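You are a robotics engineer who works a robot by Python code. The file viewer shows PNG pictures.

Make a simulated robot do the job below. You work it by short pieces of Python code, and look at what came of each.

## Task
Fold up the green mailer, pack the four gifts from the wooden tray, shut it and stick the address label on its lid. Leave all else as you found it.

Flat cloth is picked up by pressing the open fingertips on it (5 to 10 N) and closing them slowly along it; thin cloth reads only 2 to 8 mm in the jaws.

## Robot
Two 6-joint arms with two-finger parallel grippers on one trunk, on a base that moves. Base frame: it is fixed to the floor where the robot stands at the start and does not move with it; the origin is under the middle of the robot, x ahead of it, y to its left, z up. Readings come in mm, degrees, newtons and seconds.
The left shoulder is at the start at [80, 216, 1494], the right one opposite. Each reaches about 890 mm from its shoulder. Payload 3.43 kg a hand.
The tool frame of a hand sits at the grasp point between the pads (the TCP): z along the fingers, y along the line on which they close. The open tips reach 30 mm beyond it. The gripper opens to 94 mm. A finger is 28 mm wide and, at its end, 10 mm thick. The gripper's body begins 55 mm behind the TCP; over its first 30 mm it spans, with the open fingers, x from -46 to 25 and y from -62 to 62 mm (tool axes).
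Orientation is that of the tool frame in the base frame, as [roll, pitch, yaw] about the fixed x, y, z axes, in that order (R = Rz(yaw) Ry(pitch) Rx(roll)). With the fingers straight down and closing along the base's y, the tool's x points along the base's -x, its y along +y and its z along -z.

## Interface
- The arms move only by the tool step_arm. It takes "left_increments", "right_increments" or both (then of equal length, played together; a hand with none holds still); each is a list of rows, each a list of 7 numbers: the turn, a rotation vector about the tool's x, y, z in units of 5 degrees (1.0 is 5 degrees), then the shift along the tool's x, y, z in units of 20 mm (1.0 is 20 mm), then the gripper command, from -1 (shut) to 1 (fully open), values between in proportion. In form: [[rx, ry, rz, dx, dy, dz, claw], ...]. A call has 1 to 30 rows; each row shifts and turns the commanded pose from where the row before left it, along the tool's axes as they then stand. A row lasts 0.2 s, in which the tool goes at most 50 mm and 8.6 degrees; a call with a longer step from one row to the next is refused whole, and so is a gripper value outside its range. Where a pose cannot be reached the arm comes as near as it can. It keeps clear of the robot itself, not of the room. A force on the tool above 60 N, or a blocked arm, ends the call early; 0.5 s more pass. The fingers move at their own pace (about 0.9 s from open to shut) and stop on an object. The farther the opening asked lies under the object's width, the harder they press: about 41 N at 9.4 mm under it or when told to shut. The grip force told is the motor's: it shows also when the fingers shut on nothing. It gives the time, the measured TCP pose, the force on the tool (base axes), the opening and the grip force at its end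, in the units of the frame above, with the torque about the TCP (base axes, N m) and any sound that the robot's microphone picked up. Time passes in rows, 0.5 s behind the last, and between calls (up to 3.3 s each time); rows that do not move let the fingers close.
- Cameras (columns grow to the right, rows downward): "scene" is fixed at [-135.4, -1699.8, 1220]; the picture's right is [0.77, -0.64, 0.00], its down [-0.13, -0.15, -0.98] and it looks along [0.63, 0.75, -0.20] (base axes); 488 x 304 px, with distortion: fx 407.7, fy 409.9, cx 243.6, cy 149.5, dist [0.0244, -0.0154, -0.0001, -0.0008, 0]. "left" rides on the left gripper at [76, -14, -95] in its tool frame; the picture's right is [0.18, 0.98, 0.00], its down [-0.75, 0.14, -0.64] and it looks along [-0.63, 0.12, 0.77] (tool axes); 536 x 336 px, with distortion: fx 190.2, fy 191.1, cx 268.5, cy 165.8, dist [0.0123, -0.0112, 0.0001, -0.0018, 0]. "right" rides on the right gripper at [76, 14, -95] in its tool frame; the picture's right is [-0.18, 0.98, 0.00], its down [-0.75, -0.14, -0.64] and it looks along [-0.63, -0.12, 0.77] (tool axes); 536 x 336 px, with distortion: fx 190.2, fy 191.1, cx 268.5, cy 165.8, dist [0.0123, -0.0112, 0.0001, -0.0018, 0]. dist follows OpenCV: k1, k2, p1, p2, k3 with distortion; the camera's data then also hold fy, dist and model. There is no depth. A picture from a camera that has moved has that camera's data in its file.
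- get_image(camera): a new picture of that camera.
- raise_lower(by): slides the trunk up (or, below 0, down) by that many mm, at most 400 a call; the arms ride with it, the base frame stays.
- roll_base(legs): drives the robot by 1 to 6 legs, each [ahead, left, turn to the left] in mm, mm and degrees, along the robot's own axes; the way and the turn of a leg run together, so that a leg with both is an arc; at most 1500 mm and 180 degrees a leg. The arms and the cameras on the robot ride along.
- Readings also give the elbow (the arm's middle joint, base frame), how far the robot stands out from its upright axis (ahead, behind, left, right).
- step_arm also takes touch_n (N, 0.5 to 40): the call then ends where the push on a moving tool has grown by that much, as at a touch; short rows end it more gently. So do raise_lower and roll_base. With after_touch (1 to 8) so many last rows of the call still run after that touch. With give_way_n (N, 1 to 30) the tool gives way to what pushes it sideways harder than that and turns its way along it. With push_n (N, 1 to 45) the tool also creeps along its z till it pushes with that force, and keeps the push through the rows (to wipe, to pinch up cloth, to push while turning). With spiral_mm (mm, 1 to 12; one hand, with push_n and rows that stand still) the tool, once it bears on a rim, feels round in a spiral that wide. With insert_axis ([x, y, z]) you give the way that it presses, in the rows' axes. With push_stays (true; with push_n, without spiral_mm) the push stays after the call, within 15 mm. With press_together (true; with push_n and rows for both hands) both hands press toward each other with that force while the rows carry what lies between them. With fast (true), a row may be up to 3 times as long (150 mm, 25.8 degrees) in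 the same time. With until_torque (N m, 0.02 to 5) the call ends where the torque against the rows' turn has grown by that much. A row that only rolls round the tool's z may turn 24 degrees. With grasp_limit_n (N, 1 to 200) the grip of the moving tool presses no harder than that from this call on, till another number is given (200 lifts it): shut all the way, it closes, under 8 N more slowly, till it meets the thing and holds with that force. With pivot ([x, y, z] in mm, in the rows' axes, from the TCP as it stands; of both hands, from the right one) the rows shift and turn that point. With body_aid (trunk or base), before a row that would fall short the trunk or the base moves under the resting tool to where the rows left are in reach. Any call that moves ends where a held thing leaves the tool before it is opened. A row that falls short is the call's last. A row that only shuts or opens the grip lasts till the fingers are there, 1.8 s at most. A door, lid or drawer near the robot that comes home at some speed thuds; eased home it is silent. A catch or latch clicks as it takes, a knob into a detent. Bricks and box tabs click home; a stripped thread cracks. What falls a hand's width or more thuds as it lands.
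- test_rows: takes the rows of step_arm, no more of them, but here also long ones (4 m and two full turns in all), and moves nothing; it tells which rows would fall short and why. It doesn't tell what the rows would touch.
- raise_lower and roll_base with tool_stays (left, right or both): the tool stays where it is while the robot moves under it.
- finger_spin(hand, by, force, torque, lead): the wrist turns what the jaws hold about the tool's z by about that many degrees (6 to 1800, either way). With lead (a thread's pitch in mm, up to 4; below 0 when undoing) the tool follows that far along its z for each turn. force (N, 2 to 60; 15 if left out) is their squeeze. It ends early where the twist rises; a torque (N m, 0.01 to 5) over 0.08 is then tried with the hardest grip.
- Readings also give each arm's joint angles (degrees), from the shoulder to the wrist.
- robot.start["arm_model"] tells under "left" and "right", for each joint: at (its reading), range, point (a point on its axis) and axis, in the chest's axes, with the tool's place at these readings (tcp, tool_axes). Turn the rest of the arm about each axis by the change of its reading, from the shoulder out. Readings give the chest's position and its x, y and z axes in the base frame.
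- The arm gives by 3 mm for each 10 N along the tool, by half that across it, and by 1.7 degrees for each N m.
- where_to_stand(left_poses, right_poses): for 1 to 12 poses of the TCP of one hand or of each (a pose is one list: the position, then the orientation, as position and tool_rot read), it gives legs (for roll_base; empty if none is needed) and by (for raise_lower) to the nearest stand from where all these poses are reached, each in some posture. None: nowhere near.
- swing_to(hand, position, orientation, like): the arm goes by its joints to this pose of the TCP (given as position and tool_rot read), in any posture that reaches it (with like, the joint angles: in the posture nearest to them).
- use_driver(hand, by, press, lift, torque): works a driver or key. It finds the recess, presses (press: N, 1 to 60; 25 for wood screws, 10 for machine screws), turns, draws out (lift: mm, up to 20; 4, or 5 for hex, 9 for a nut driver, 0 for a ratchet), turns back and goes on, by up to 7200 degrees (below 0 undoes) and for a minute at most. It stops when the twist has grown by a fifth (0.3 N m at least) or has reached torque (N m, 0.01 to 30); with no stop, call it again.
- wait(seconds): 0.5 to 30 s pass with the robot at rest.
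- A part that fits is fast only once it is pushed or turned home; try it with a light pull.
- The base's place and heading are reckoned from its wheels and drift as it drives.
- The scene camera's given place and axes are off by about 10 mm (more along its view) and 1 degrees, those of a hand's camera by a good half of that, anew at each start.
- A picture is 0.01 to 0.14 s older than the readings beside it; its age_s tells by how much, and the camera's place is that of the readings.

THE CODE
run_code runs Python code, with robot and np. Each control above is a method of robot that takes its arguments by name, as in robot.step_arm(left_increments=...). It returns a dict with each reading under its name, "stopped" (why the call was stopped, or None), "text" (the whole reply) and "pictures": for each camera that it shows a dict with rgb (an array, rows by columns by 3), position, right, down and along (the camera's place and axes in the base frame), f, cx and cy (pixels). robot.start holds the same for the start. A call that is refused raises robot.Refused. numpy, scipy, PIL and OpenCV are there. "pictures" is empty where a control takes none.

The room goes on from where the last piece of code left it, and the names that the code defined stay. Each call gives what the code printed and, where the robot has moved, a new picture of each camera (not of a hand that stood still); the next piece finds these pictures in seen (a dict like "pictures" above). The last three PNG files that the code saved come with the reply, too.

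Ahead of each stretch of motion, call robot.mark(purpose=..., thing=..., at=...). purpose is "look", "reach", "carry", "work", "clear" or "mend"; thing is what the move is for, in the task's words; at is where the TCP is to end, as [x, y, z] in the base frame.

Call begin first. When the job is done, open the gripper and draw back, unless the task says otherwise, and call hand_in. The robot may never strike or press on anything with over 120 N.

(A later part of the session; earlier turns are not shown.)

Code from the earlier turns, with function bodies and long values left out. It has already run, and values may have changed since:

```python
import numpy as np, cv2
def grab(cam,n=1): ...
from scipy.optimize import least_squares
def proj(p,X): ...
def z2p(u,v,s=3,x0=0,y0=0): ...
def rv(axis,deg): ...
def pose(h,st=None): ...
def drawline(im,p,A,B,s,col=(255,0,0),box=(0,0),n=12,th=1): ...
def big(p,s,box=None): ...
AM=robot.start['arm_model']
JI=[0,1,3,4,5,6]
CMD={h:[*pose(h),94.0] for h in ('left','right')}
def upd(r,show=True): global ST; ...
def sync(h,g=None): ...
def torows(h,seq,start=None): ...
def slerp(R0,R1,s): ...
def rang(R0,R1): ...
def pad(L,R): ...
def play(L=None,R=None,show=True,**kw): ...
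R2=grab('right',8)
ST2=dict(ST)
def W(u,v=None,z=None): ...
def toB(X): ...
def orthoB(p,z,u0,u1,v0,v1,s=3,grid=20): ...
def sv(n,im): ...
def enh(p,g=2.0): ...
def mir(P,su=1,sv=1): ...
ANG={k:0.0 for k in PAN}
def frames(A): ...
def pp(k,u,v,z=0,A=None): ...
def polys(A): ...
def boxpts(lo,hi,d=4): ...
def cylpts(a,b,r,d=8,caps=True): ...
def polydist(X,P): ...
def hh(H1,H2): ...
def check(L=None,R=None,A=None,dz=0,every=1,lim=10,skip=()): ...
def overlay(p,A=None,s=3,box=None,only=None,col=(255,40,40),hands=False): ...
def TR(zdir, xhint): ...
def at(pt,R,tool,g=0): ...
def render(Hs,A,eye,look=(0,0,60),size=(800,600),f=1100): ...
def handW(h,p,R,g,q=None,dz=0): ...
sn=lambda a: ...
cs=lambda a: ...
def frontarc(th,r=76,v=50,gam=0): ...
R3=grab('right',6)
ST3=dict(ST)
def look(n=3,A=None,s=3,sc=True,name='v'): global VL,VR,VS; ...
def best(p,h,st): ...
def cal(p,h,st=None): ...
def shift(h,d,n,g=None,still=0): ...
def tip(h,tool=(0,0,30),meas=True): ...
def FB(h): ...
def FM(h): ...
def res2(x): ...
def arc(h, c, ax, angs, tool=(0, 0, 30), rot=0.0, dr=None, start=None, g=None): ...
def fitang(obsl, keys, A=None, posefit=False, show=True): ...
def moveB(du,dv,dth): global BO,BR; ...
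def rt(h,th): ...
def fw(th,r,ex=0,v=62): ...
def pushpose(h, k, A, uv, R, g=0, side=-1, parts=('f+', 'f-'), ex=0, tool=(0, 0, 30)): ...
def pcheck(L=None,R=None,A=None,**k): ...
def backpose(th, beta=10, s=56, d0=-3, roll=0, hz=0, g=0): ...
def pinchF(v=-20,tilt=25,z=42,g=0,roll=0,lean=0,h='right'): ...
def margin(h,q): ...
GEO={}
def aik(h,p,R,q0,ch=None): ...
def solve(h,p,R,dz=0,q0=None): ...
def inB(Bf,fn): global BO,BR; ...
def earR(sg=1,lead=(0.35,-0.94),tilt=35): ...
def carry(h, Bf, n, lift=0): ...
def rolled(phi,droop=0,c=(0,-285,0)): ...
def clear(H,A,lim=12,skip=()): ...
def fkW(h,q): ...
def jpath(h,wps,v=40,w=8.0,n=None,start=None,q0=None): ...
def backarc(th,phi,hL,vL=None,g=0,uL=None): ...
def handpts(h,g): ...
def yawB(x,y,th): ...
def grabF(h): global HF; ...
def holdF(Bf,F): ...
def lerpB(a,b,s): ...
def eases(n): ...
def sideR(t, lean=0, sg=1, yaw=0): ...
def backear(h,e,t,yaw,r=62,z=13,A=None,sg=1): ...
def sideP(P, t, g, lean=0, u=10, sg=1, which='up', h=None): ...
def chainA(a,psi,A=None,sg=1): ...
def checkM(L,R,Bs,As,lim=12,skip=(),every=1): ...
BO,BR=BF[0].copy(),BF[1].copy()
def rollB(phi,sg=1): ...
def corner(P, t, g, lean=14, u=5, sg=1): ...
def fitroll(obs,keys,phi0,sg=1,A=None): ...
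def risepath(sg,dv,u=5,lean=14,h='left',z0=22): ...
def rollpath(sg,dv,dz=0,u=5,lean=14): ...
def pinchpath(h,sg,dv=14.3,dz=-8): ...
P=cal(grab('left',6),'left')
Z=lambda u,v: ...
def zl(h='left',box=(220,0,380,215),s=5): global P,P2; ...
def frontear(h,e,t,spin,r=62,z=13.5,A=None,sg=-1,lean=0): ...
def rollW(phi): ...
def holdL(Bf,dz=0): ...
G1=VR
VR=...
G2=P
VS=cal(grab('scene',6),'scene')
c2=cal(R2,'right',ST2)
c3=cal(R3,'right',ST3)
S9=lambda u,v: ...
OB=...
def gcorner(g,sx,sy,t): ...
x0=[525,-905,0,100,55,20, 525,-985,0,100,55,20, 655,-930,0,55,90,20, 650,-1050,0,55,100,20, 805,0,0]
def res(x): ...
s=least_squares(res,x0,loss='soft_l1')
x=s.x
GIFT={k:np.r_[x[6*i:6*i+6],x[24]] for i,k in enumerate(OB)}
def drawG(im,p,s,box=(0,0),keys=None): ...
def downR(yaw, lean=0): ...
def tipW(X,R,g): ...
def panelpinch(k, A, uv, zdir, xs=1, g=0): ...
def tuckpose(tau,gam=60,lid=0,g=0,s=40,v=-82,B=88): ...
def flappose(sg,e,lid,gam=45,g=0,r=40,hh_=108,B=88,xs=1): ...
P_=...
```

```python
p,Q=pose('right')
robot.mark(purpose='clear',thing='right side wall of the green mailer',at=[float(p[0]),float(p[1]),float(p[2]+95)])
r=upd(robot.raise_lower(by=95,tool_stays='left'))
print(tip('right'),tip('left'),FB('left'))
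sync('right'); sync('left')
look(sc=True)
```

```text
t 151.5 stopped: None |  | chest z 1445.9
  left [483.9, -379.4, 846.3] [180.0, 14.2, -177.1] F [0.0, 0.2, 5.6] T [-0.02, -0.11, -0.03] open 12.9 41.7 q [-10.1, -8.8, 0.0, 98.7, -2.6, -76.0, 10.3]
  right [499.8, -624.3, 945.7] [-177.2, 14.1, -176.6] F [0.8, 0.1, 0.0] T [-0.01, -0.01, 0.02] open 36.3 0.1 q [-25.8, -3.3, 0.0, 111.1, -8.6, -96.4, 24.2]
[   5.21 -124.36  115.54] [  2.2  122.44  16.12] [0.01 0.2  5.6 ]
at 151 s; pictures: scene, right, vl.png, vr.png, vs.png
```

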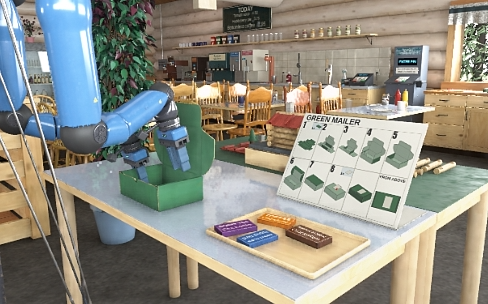

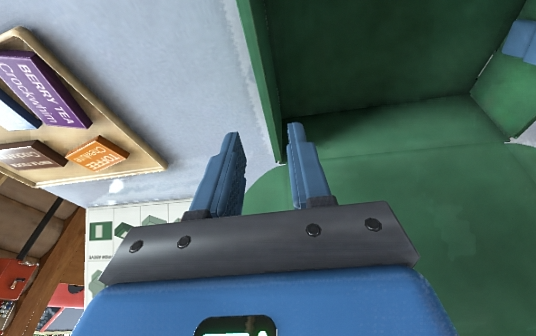

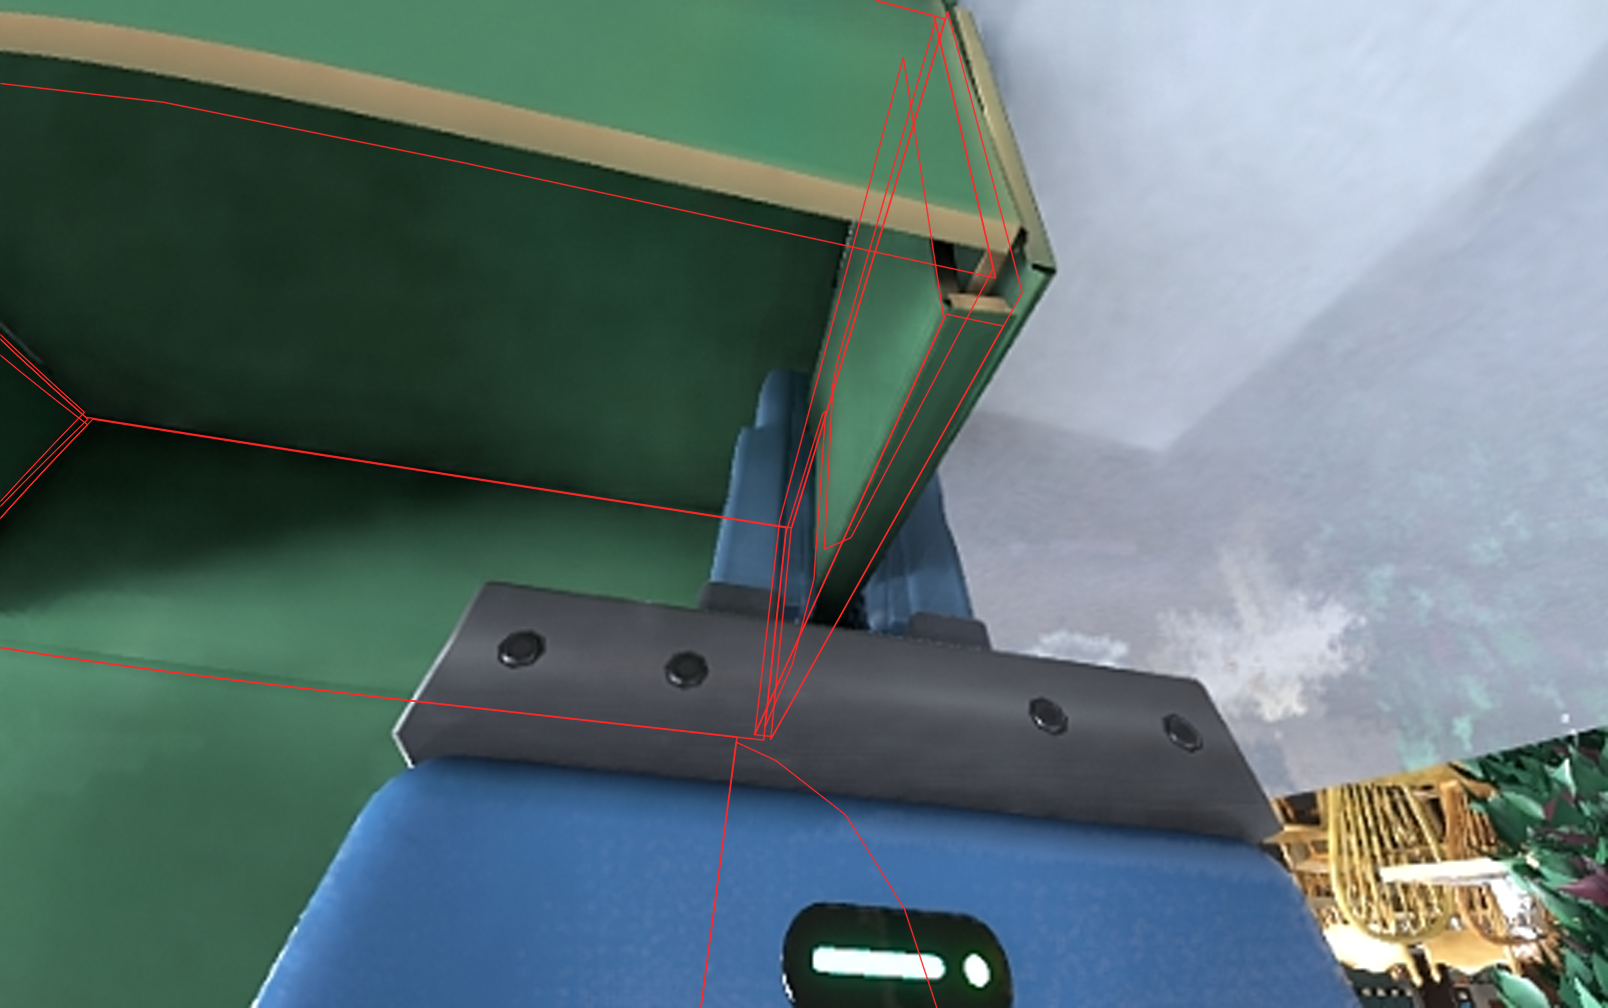

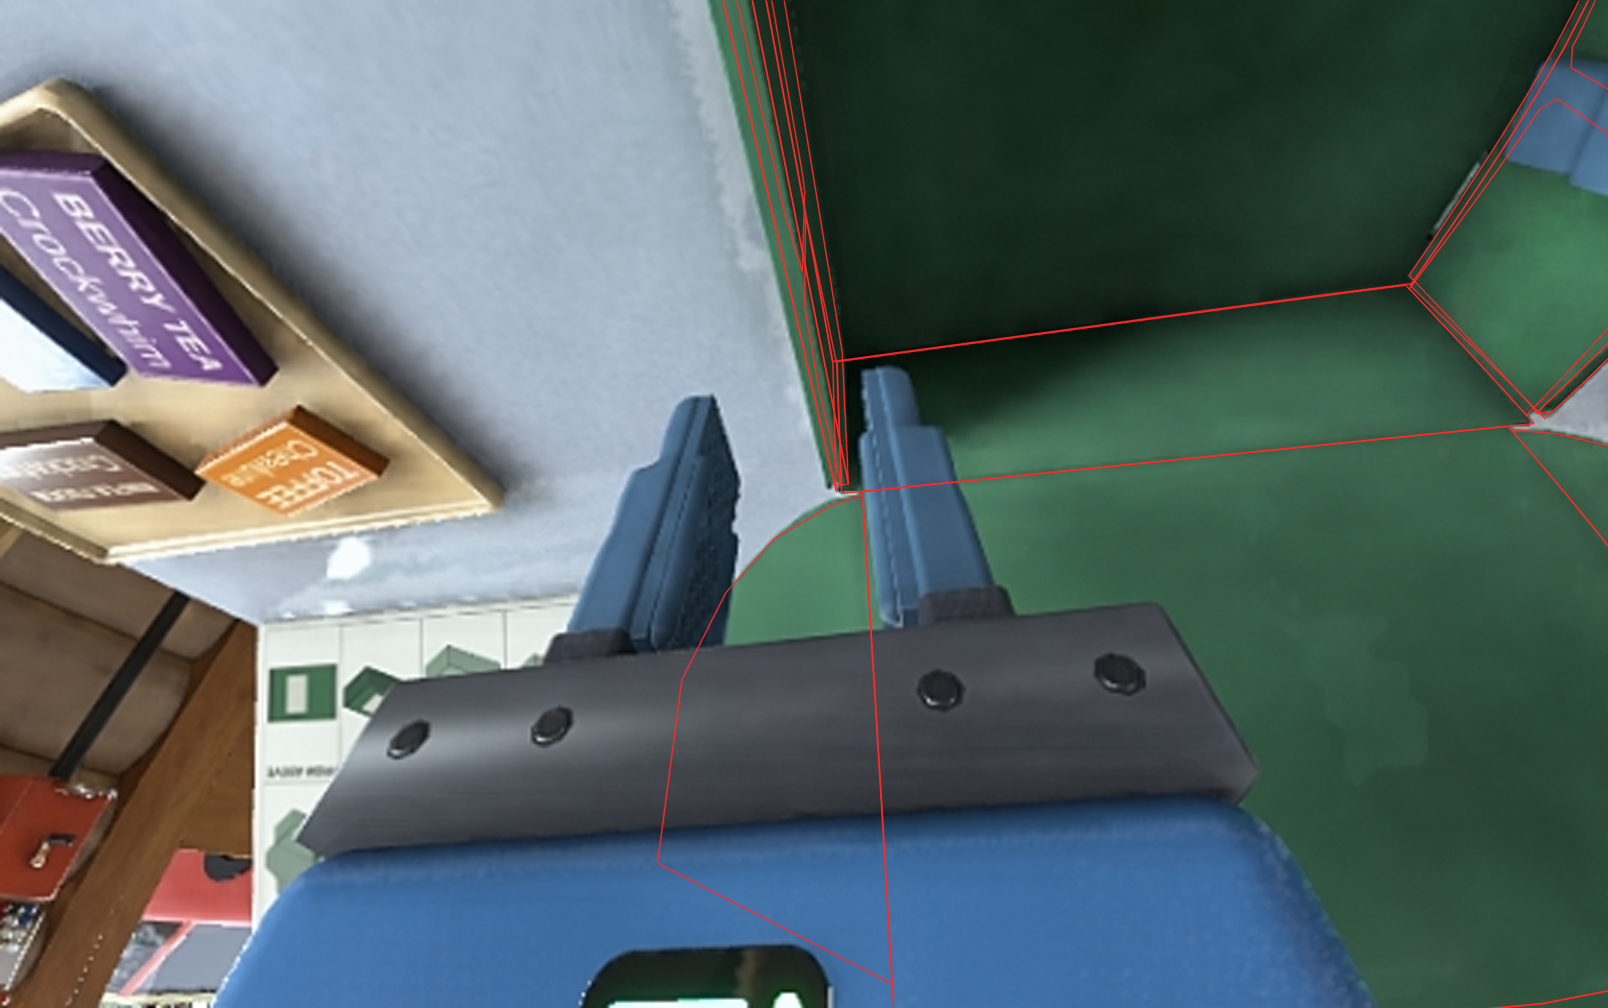

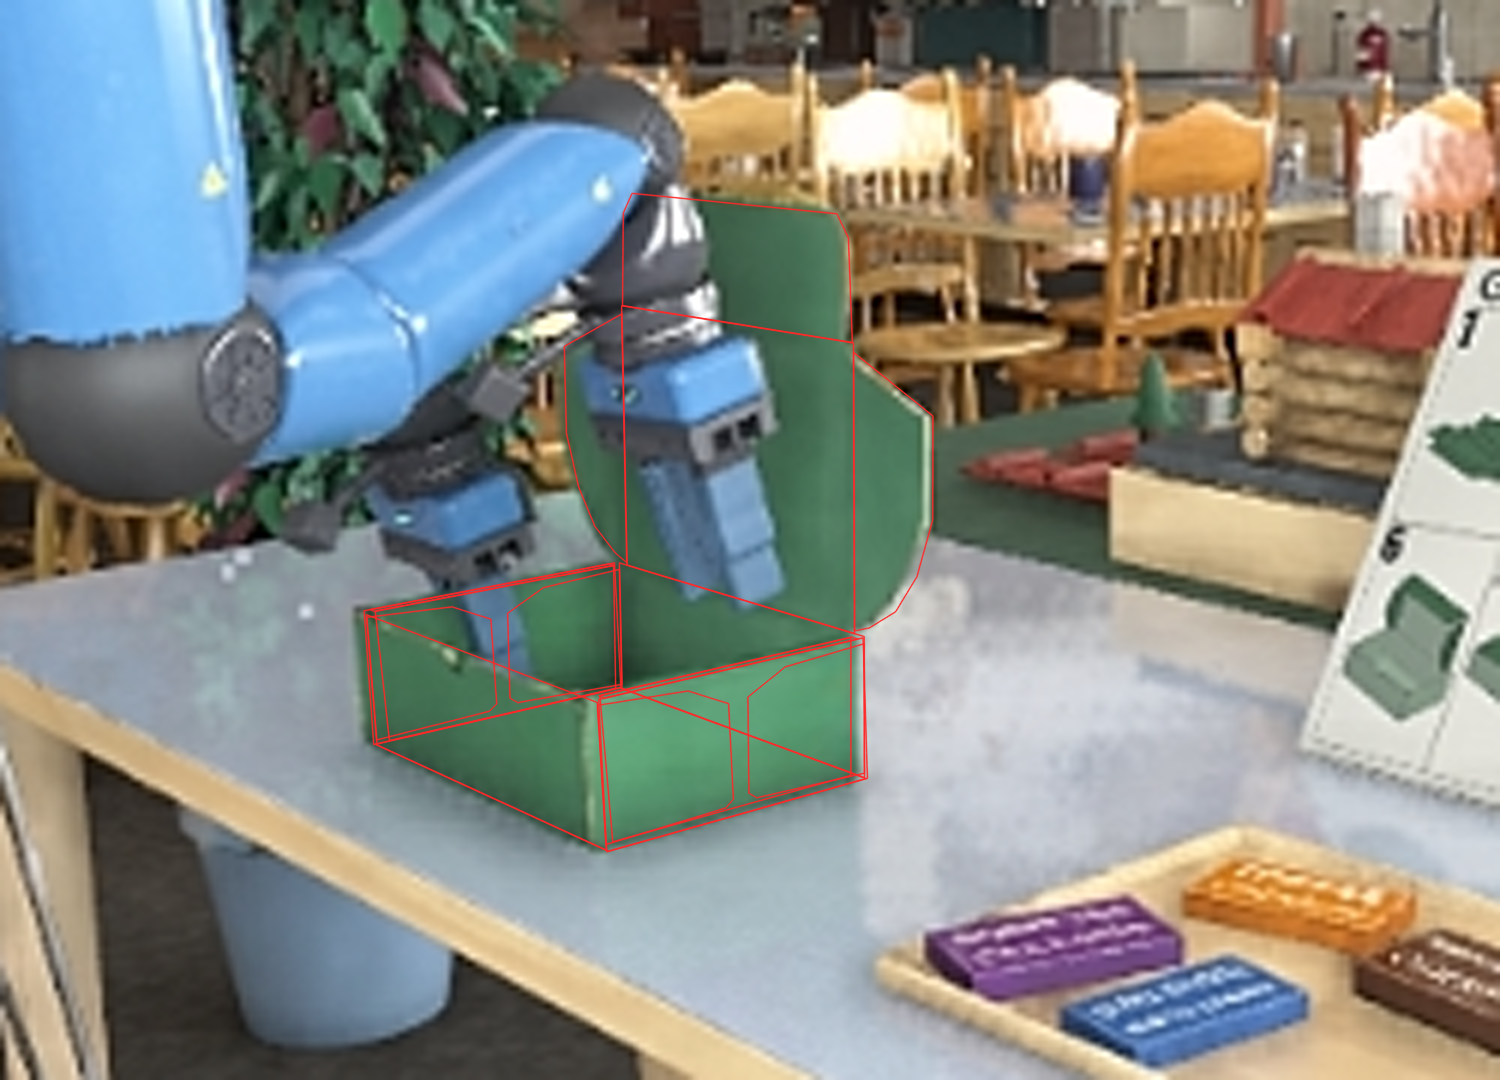

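```python
from scipy.interpolate import PchipInterpolator
G3=VR; moveB(-1.5,0,0)
def spath(h,wps,v=42,w=8.0,start=None,e0=(.35,.7),e1=(.7,.35)):
    K=[list(start or CMD[h])]+[list(k) for k in wps]
    tt=np.r_[0,np.cumsum([max(np.linalg.norm(b[0]-a[0])/v,rang(a[1],b[1])/w,0.05) for a,b in zip(K,K[1:])])]
    fp=PchipInterpolator(tt,np.array([k[0] for k in K])); G=[k[2] for k in K]
    def ev(s_):
        i=int(np.clip(np.searchsorted(tt,s_,side='right')-1,0,len(K)-2)); f=min(1,(s_-tt[i])/(tt[i+1]-tt[i]))
        return (fp(s_),slerp(K[i][1],K[i+1][1],f),float(np.interp(s_,tt,G)))
    S=np.linspace(0,tt[-1],40*len(K)); D=[ev(s_) for s_ in S]
    cum=np.r_[0,np.cumsum([max(np.linalg.norm(b[0]-a[0])/v,rang(a[1],b[1])/w,1e-6) for a,b in zip(D,D[1:])])]
    m=max(0,int(np.ceil(cum[-1]-sum(e0)-sum(e1)))); sp=np.r_[e0,np.ones(m),e1]
    return [ev(np.interp(c_,cum,S)) for c_ in np.cumsum(sp)/sp.sum()*cum[-1]]
def tst(L=None,R=None):
    L,R=pad(L,R); a={}
    if L: a['left_increments']=torows('left',L[:30])
    if R: a['right_increments']=torows('right',R[:30])
    t=robot.test_rows(**a)['text']; print(t); return t.startswith('every')
def gyaw(k):
    g=GIFT[k]; return g[2] if g[3]>g[4] else g[2]-90
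def gwid(k): return min(GIFT[k][3],GIFT[k][4])
def gpose(k,z,g=None): return tipW((*GIFT[k][:2],z),downR(gyaw(k)),gwid(k)+17 if g is None else g)
R=spath('right',[tipW((500,-770,905),downR(-6,6),60),gpose('purple',856)])
check(None,R,lim=15,skip=('Lo','Li','eFL','eBL'),every=2)
if tst(None,R):
    robot.mark(purpose='reach',thing='purple gift',at=[float(x) for x in gpose('purple',809)[0]])
    r=play(None,R)
    G4=cal(grab('right',4),'right'); sv('z1',drawG(big(G4,3),G4,3))
```

```text
0  r q[-23, -4, 112, -8, -97, 23] {} hh 168.0
2  r q[-11, -6, 114, -4, -99, 15] {} hh 236.5
4  r q[5, -5, 112, 0, -101, 5] {} hh 312.3
6  r q[18, -2, 104, 0, -100, -3] {} hh 319.0
8  l q {'f+:floor': 11.6, 'f+:table': 13.8, 'f-:floor': 11.6, 'f-:table': 13.8} r q[24, 0, 97, 0, -98, -6] {} hh 325.8
every row is in reach
t 153.7 stopped: None | right joints allow a turn about the tool's z of: [170.0, -160.0] | chest z 1446.0
  left [483.7, -379.6, 846.3] [179.9, 14.2, -176.9] F [-0.5, -0.5, 5.0] T [-0.03, -0.37, 0.0] open 12.9 40.6 q [-10.1, -8.8, 0.0, 98.8, -2.6, -76.1, 10.3]
  right [494.8, -904.6, 886.6] [179.9, -0.5, 165.6] F [0.2, -0.4, -0.3] T [-0.03, 0.01, 0.01] open 70.9 0.1 q [23.8, 0.4, 0.0, 97.6, -0.1, -98.4, -6.3]
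    right meas-cmd [-2.6 -1.3  0.6] 0.53
at 154 s; pictures: scene, right, z1.png
```

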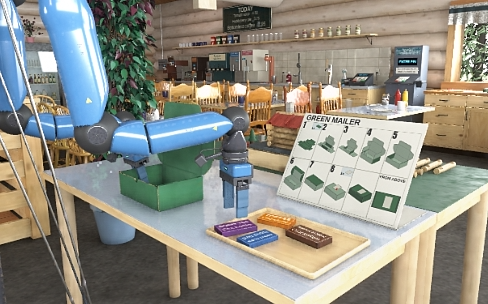

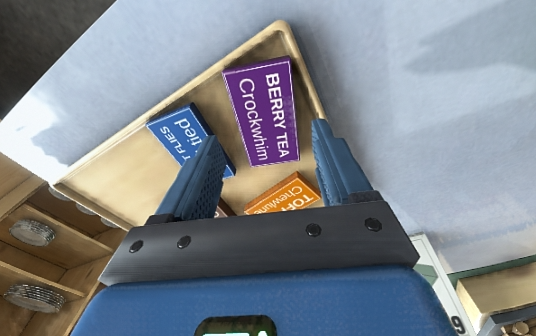

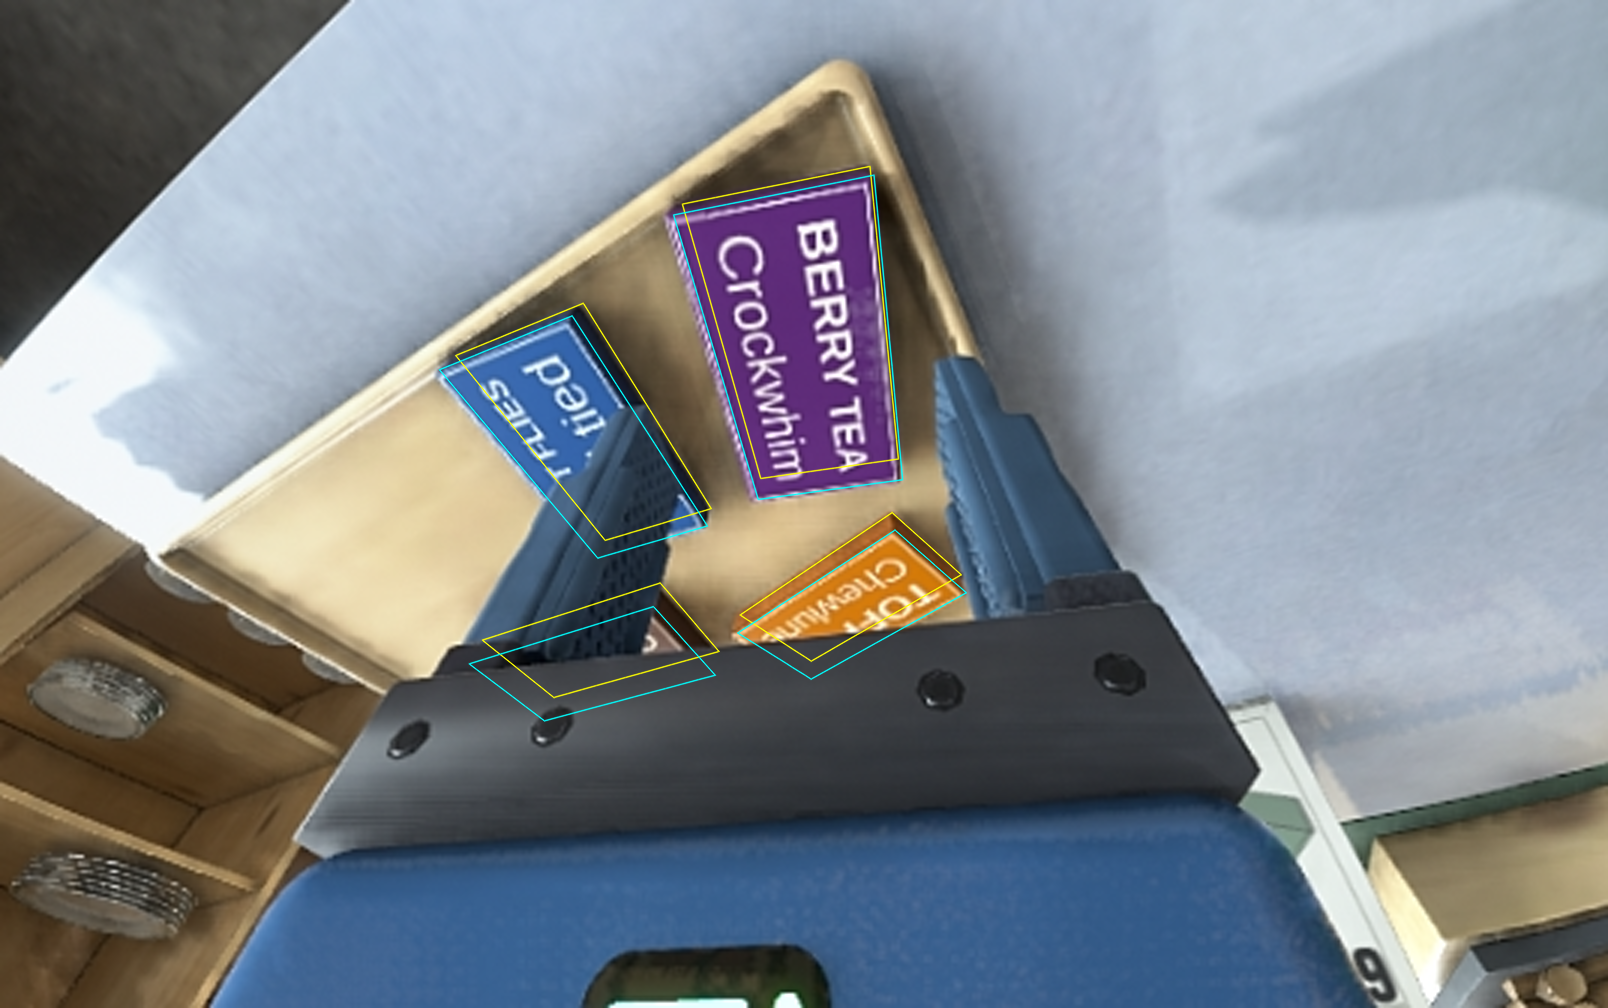

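```python
def orthoG(p,k,z,s=6,a=70,b=70):
    g=GIFT[k]; return inB((np.array([g[0],g[1],0.]),rv((0,0,1),gyaw(k))),lambda:orthoB(p,z,-a,a,-b,b,s=s,grid=10))
sv('z1',np.hstack([orthoG(G4,'purple',820),orthoG(G4,'purple',807)]))
sv('z2',np.hstack([orthoG(G1,'purple',815),orthoG(G1,'purple',807)]))
```

```text
at 154 s; pictures: z1.png, z2.png
```

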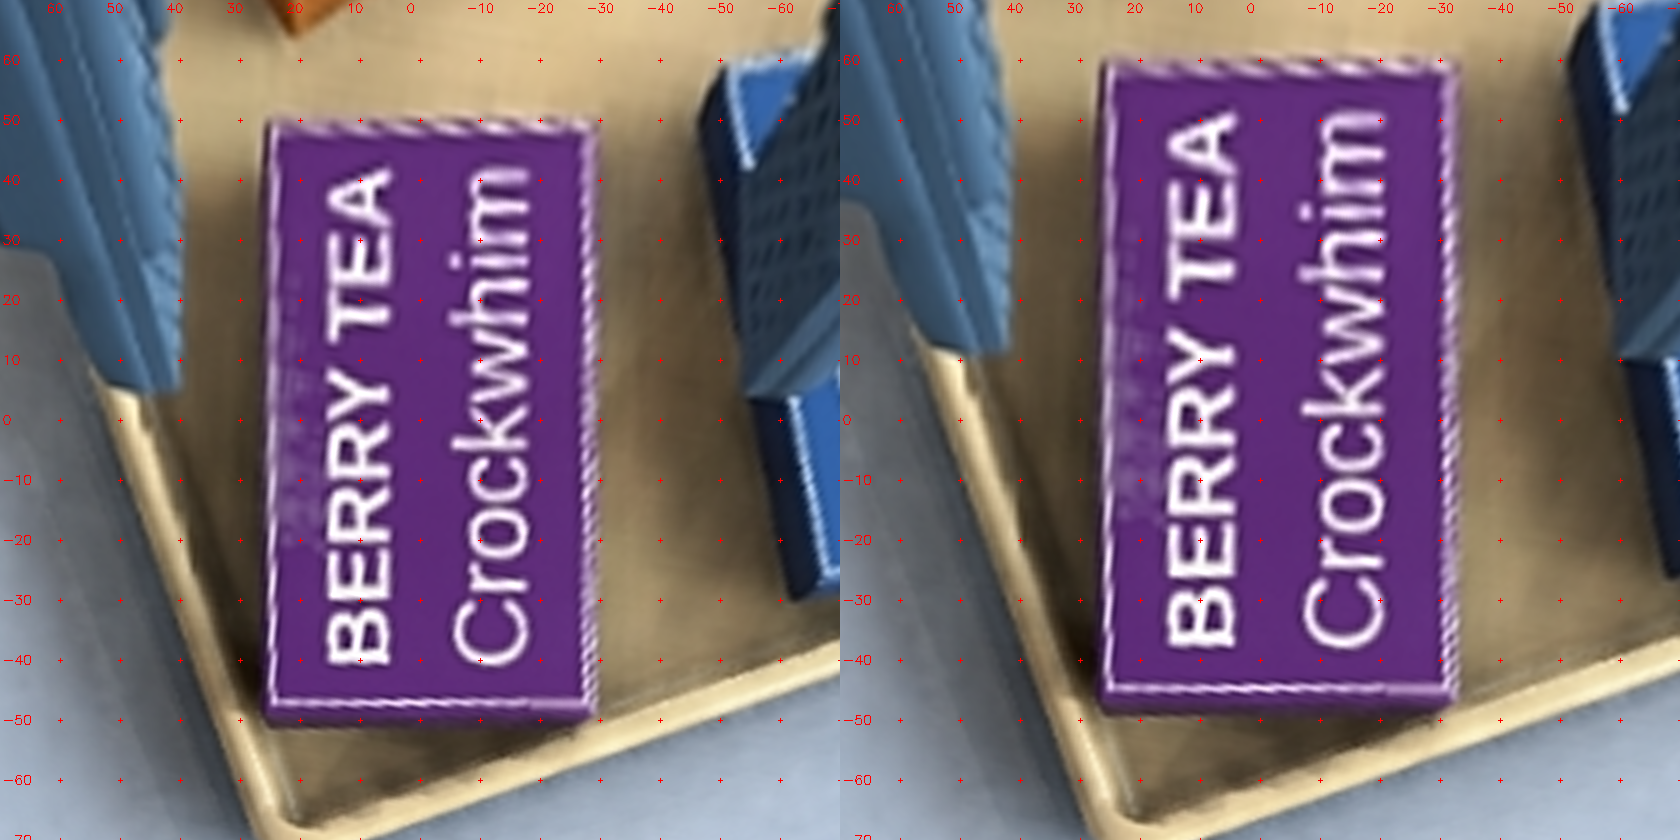

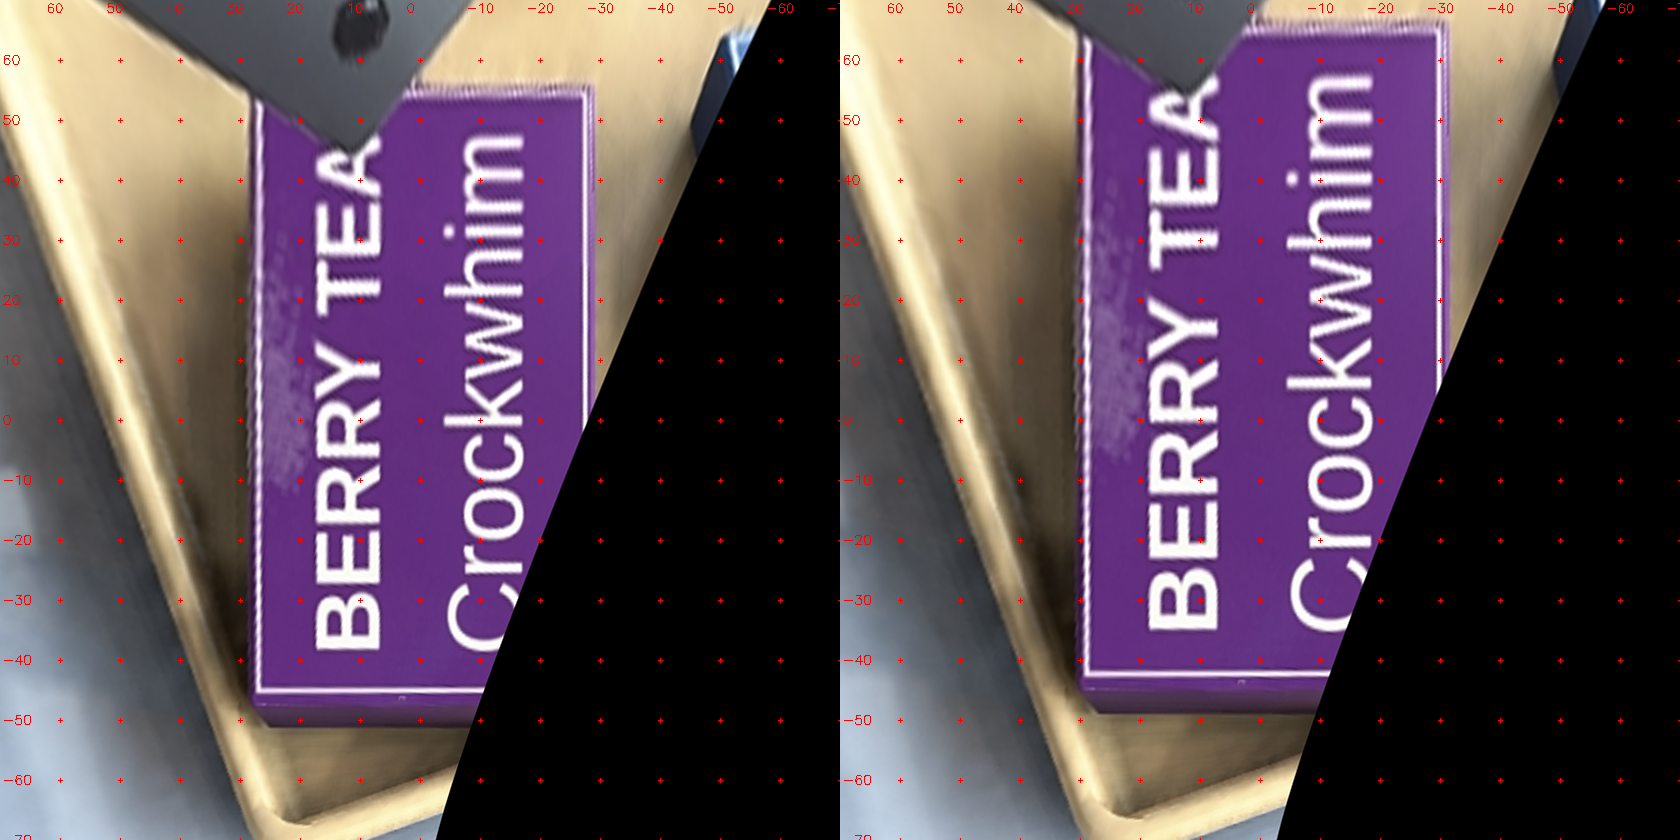

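```python
def gpose2(k,z,g,al=0,lat=0,off=(0,0,0)):
    c=np.array([*GIFT[k][:2],z])+rv((0,0,1),gyaw(k))@np.array([al,lat,0])+np.array(off); return tipW(c,downR(gyaw(k)),g)
GIFT['purple'][4]=55
OFF=np.array([2.3,1.3,-0.6])
tg=gpose2('purple',809.5,65,13,-2,OFF); a=gpose2('purple',836,65,13,-2,OFF)
R=[(CMD['right'][0]*.4+a[0]*.6,a[1],65),a,gpose2('purple',820,65,13,-2,OFF),gpose2('purple',812,65,13,-2,OFF),tg,(tg[0],tg[1],48.5)]
r=play(None,R)
print(pose('right')[0]+30*pose('right')[1][:,2])
G5=cal(grab('right',2),'right'); sv('z1',drawG(big(G5,3),G5,3))
```

```text
t 156.5 stopped: None | right joints allow a turn about the tool's z of: [170.0, -160.0] | chest z 1446.0
  left [483.7, -379.5, 846.3] [-180.0, 14.1, -176.9] F [-1.7, -0.1, 4.7] T [0.02, -0.27, -0.09] open 12.9 41.3 q [-10.0, -8.7, 0.0, 98.8, -2.5, -76.2, 10.3]
  right [510.5, -907.7, 839.3] [179.9, -0.5, 165.6] F [0.7, -0.2, 0.2] T [-0.02, -0.06, 0.06] open 54.2 24.2 q [23.6, 3.3, 0.0, 85.8, 0.0, -89.5, -6.1]
    right meas-cmd [-1.3 -0.5  0.4] 0.53
[ 510.26 -907.58  809.3 ]
at 156 s; pictures: scene, right, z1.png
```

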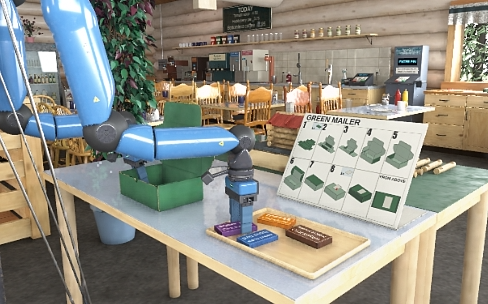

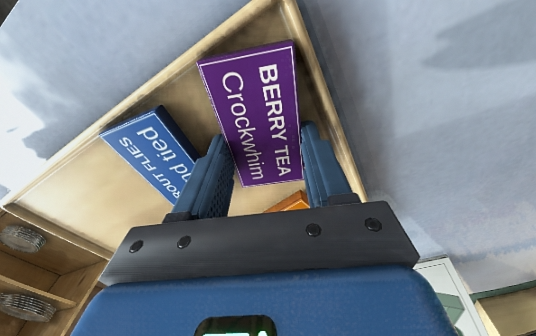

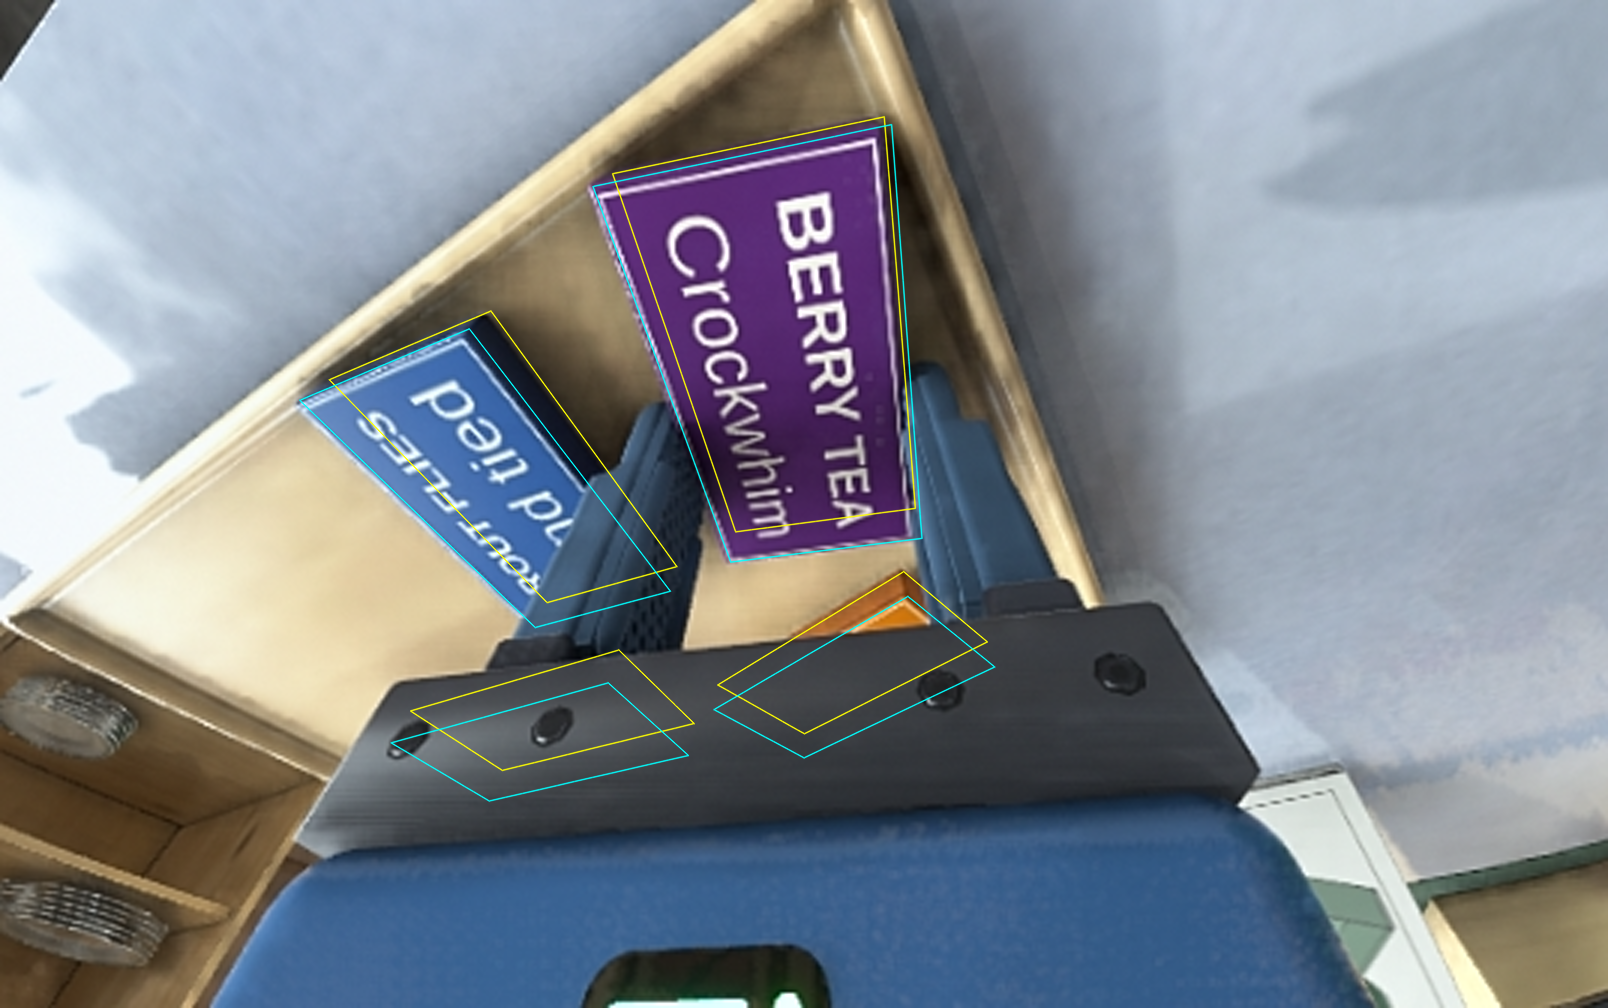

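```python
def carrypath(u,v,z,g,via=None):
    p,Q,_=CMD['right']; X=p+30*Q[:,2]; Rb=downR(3)
    e=W(u,-175,102); mid=0.5*(X+e); 
    wps=[tipW(X+[0,2,28],Q,g),tipW((mid[0],mid[1],890),slerp(Q,Rb,.62),g),tipW(e,Rb,g),tipW(W(u,max(v-25,-78),101),Rb,g),tipW(W(u,v,65),Rb,g),tipW(W(u,v,z),Rb,g)]
    return spath('right',wps,v=42,e0=(.25,.6),e1=(.7,.35,.12))
R=carrypath(22,5,3.6,48.5)
check(None,R,lim=14,skip=('eFL','eBL','floor'),every=1)
ok=tst(None,R)
```

```text
0  r q[23, 3, 88, 0, -91, -6] {} hh 330.9
1  r q[23, 3, 93, 0, -95, -6] {} hh 329.5
2  r q[18, 1, 98, 0, -100, -5] {} hh 323.7
3  r q[12, 1, 102, 0, -102, -2] {} hh 318.0
4  r q[5, 1, 103, 0, -104, 1] {} hh 312.8
5  r q[-1, 1, 104, 0, -105, 6] {} hh 281.6
6  r q[-8, 3, 103, 0, -106, 10] {} hh 242.5
7  r q[-14, 4, 101, 0, -106, 14] {} hh 202.8
8  r q[-19, 6, 99, 0, -105, 20] {} hh 162.2
9  r q[-25, 9, 96, 0, -105, 25] {} hh 122.0
10  r q[-30, 12, 92, 0, -104, 30] {} hh 82.1
11  r q[-34, 15, 86, 0, -101, 34] {} hh 44.4
12  r q[-35, 16, 77, 0, -93, 35] {} hh 27.5
13  r q[-35, 16, 71, 0, -88, 35] {} hh 27.5
14  r q[-35, 17, 68, 0, -85, 35] {'f+:table': 9.7, 'f-:table': 9.7} hh 27.4
15  l q {'f+:Lo': -0.7, 'f+:Li': 2.3, 'f+:table': 13.8, 'f-:Lo': 0.9, 'f-:Li': -0.8, 'f-:table': 13.8, 'body:Lo': 12.8, 'body:Li': 12.8} r q[-35, 17, 67, 0, -84, 35] {'f+:table': 4.7, 'f-:table': 4.7} hh 27.5
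every row is in reach
at 156 s; pictures: scene
```

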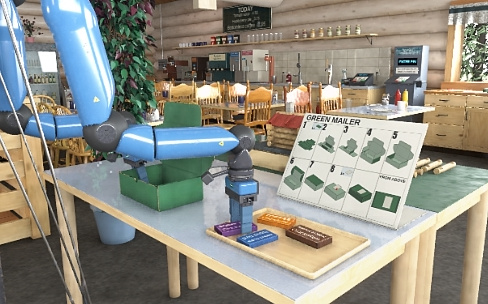

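```python
robot.mark(purpose='carry',thing='purple gift',at=[float(x) for x in R[-1][0]])
r=play(None,R)
print(tip('right'),FB('right'),FB('left'))
VR=cal(grab('right',2),'right'); sv('vr',overlay(VR,ANG,3))
```

```text
t 159.9 stopped: None | right joints allow a turn about the tool's z of: [130.0, -200.0] | chest z 1446.1
  left [484.2, -379.0, 846.2] [-180.0, 14.2, -176.9] F [3.0, 0.3, 2.1] T [-0.11, 0.21, 0.11] open 12.9 41.0 q [-9.9, -8.7, 0.0, 98.7, -2.5, -76.1, 10.2]
  right [515.9, -495.7, 835.5] [-180.0, -0.3, -177.1] F [-0.1, -0.7, 3.5] T [0.0, 0.1, 0.07] open 54.2 23.9 q [-35.2, 17.1, 0.0, 66.9, 0.2, -84.3, 35.4]
    right meas-cmd [ 0.2 -0.4  0.8] 0.32
[22.05  4.64  4.4 ] [-0.14 -0.69  3.5 ] [3.01 0.14 2.1 ]
at 160 s; pictures: scene, right, vr.png
```

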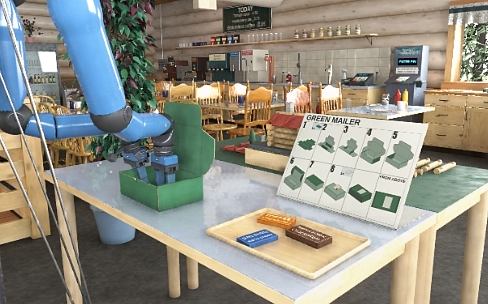

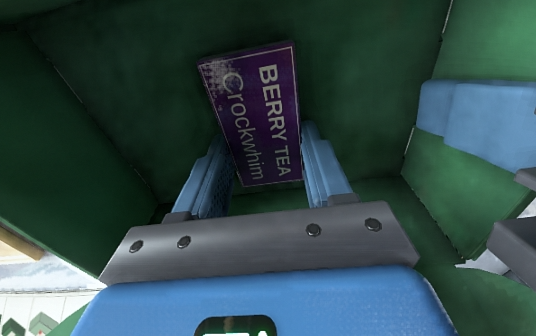

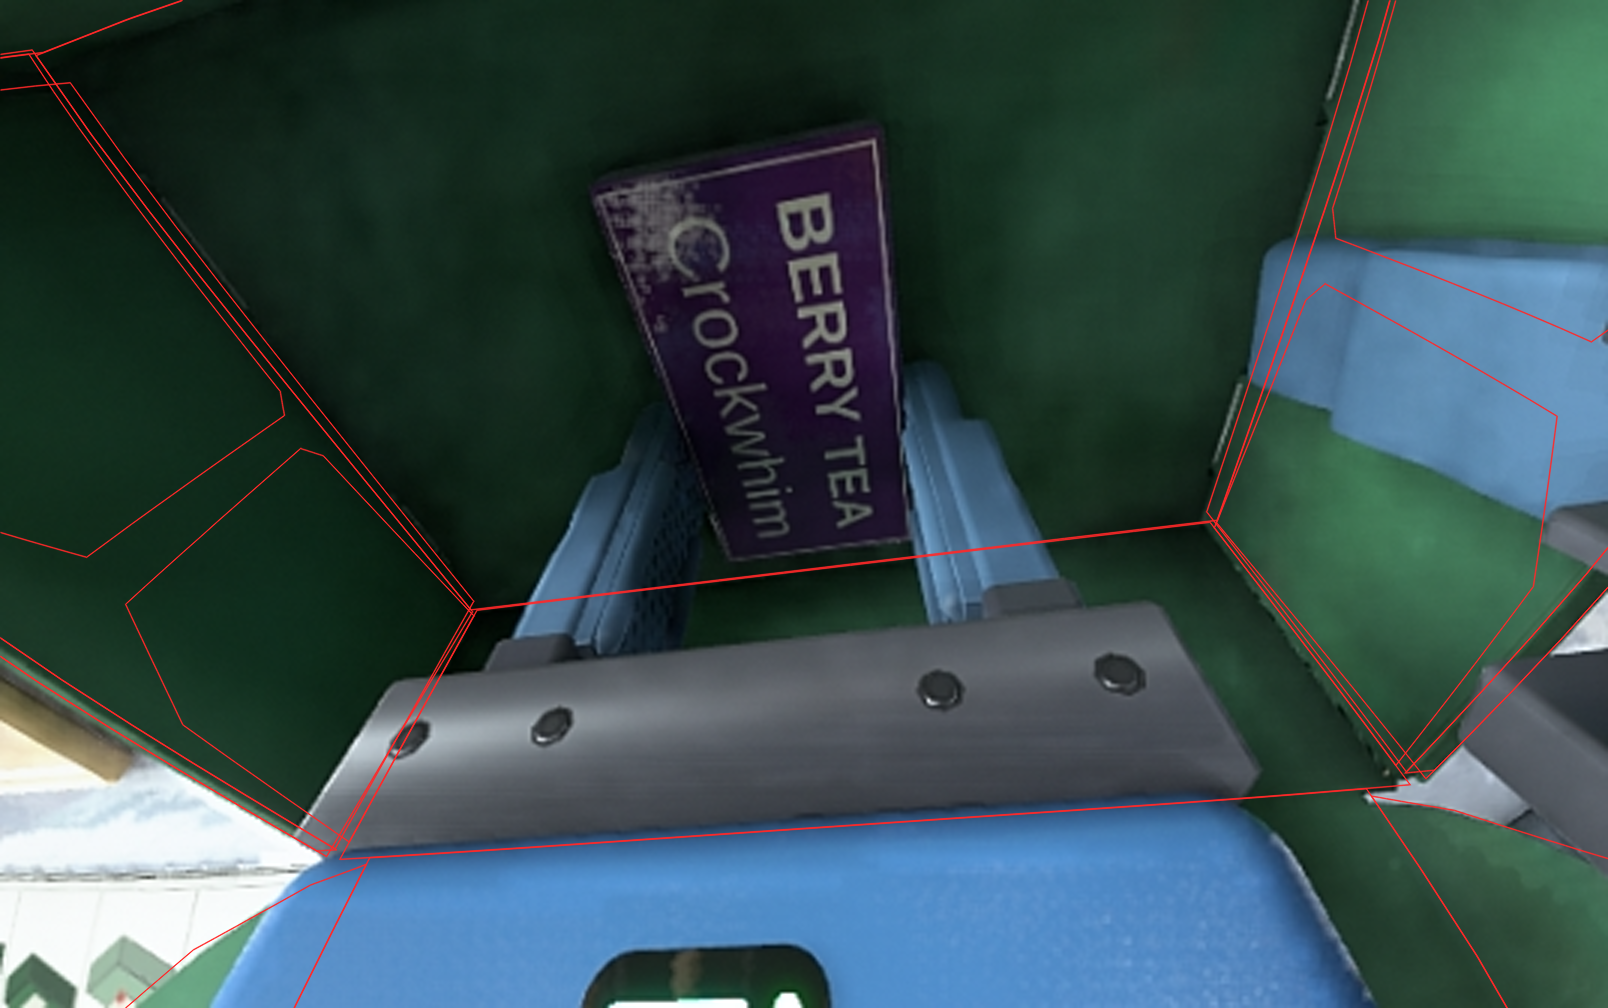

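```python
def fetch(k,gopen,al=0,lat=0,off=(1.3,0.5,-0.4),ztip=809.3,gclose=None,margin=17):
    p,Q,_=CMD['right']; x=tip('right',meas=False); Rb=downR(3); G=gwid(k)+margin
    tg=gpose2(k,ztip,G,al,lat,off); up=gpose2(k,ztip+32,G,al,lat,off)
    e=W(x[0],-178,100); X=tg[0]; mid=e+0.62*(X-e)
    wps=[tipW(W(x[0],x[1],62),Rb,gopen),tipW(W(x[0],max(x[1]-25,-78),99),Rb,gopen),tipW(e,Rb,G),tipW((mid[0],mid[1],885),slerp(Rb,tg[1],.68),G),up,tg]
    return [(p,Q,gopen)]+spath('right',wps,v=44,start=(p,Q,gopen),e0=(.3,.7),e1=(.7,.35,.12))+[(tg[0],tg[1],gclose or gwid(k)-6)]
R=fetch('blue',64)
check(None,R,lim=14,skip=('eFL','eBL','floor'),every=2)
if tst(None,R):
    robot.mark(purpose='clear',thing='purple gift',at=[float(x) for x in R[4][0]])
    r=play(None,R[:1],show=False)
    robot.mark(purpose='reach',thing='blue gift',at=[float(x) for x in R[-1][0]])
    r=play(None,R[1:])
    print(pose('right')[0]+30*pose('right')[1][:,2])
    G6=cal(grab('right',2),'right'); sv('z1',drawG(big(G6,3),G6,3,keys=('blue','orange','brown')))
```

```text
0  r q[-35, 17, 67, 0, -84, 35] {'f+:table': 4.7, 'f-:table': 4.7} hh 25.5
2  r q[-35, 16, 76, 0, -92, 35] {} hh 25.5
4  r q[-30, 11, 92, 0, -103, 30] {} hh 76.1
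6  r q[-18, 6, 99, 0, -105, 19] {} hh 163.1
8  r q[-6, 2, 103, 0, -106, 7] {} hh 249.6
10  r q[8, 0, 104, 0, -105, -5] {} hh 315.1
12  r q[22, 2, 101, 0, -102, -17] {} hh 326.6
14  r q[34, 6, 91, 0, -97, -27] {} hh 350.0
16  r q[35, 7, 82, 0, -89, -28] {} hh 355.6
18  l q {'f+:Lo': -0.7, 'f+:Li': 2.3, 'f+:table': 13.8, 'f-:Lo': 0.9, 'f-:Li': -0.8, 'f-:table': 13.8, 'body:Lo': 12.8, 'body:Li': 12.8} r q[35, 7, 81, 0, -88, -28] {'f+:table': 8.9, 'f-:table': 8.9} hh 356.0
every row is in reach
t 165.2 stopped: None | right joints allow a turn about the tool's z of: [200.0, -140.0] | chest z 1446.0
  left [485.1, -379.4, 847.0] [-180.0, 14.1, -176.9] F [0.7, 0.5, 2.7] T [0.0, -0.3, -0.02] open 12.9 41.3 q [-9.9, -8.7, 0.0, 98.7, -2.5, -76.1, 10.2]
  right [496.7, -987.5, 838.1] [180.0, 0.2, 176.0] F [-0.1, -0.5, 0.7] T [-0.01, -0.01, -0.04] open 49.9 24.2 q [35.3, 6.7, 0.0, 81.5, 0.0, -88.2, -28.2]
    right meas-cmd [-2.   0.8 -0.8] 0.32
[ 496.8  -987.51  808.1 ]
at 165 s; pictures: scene, right, z1.png
```

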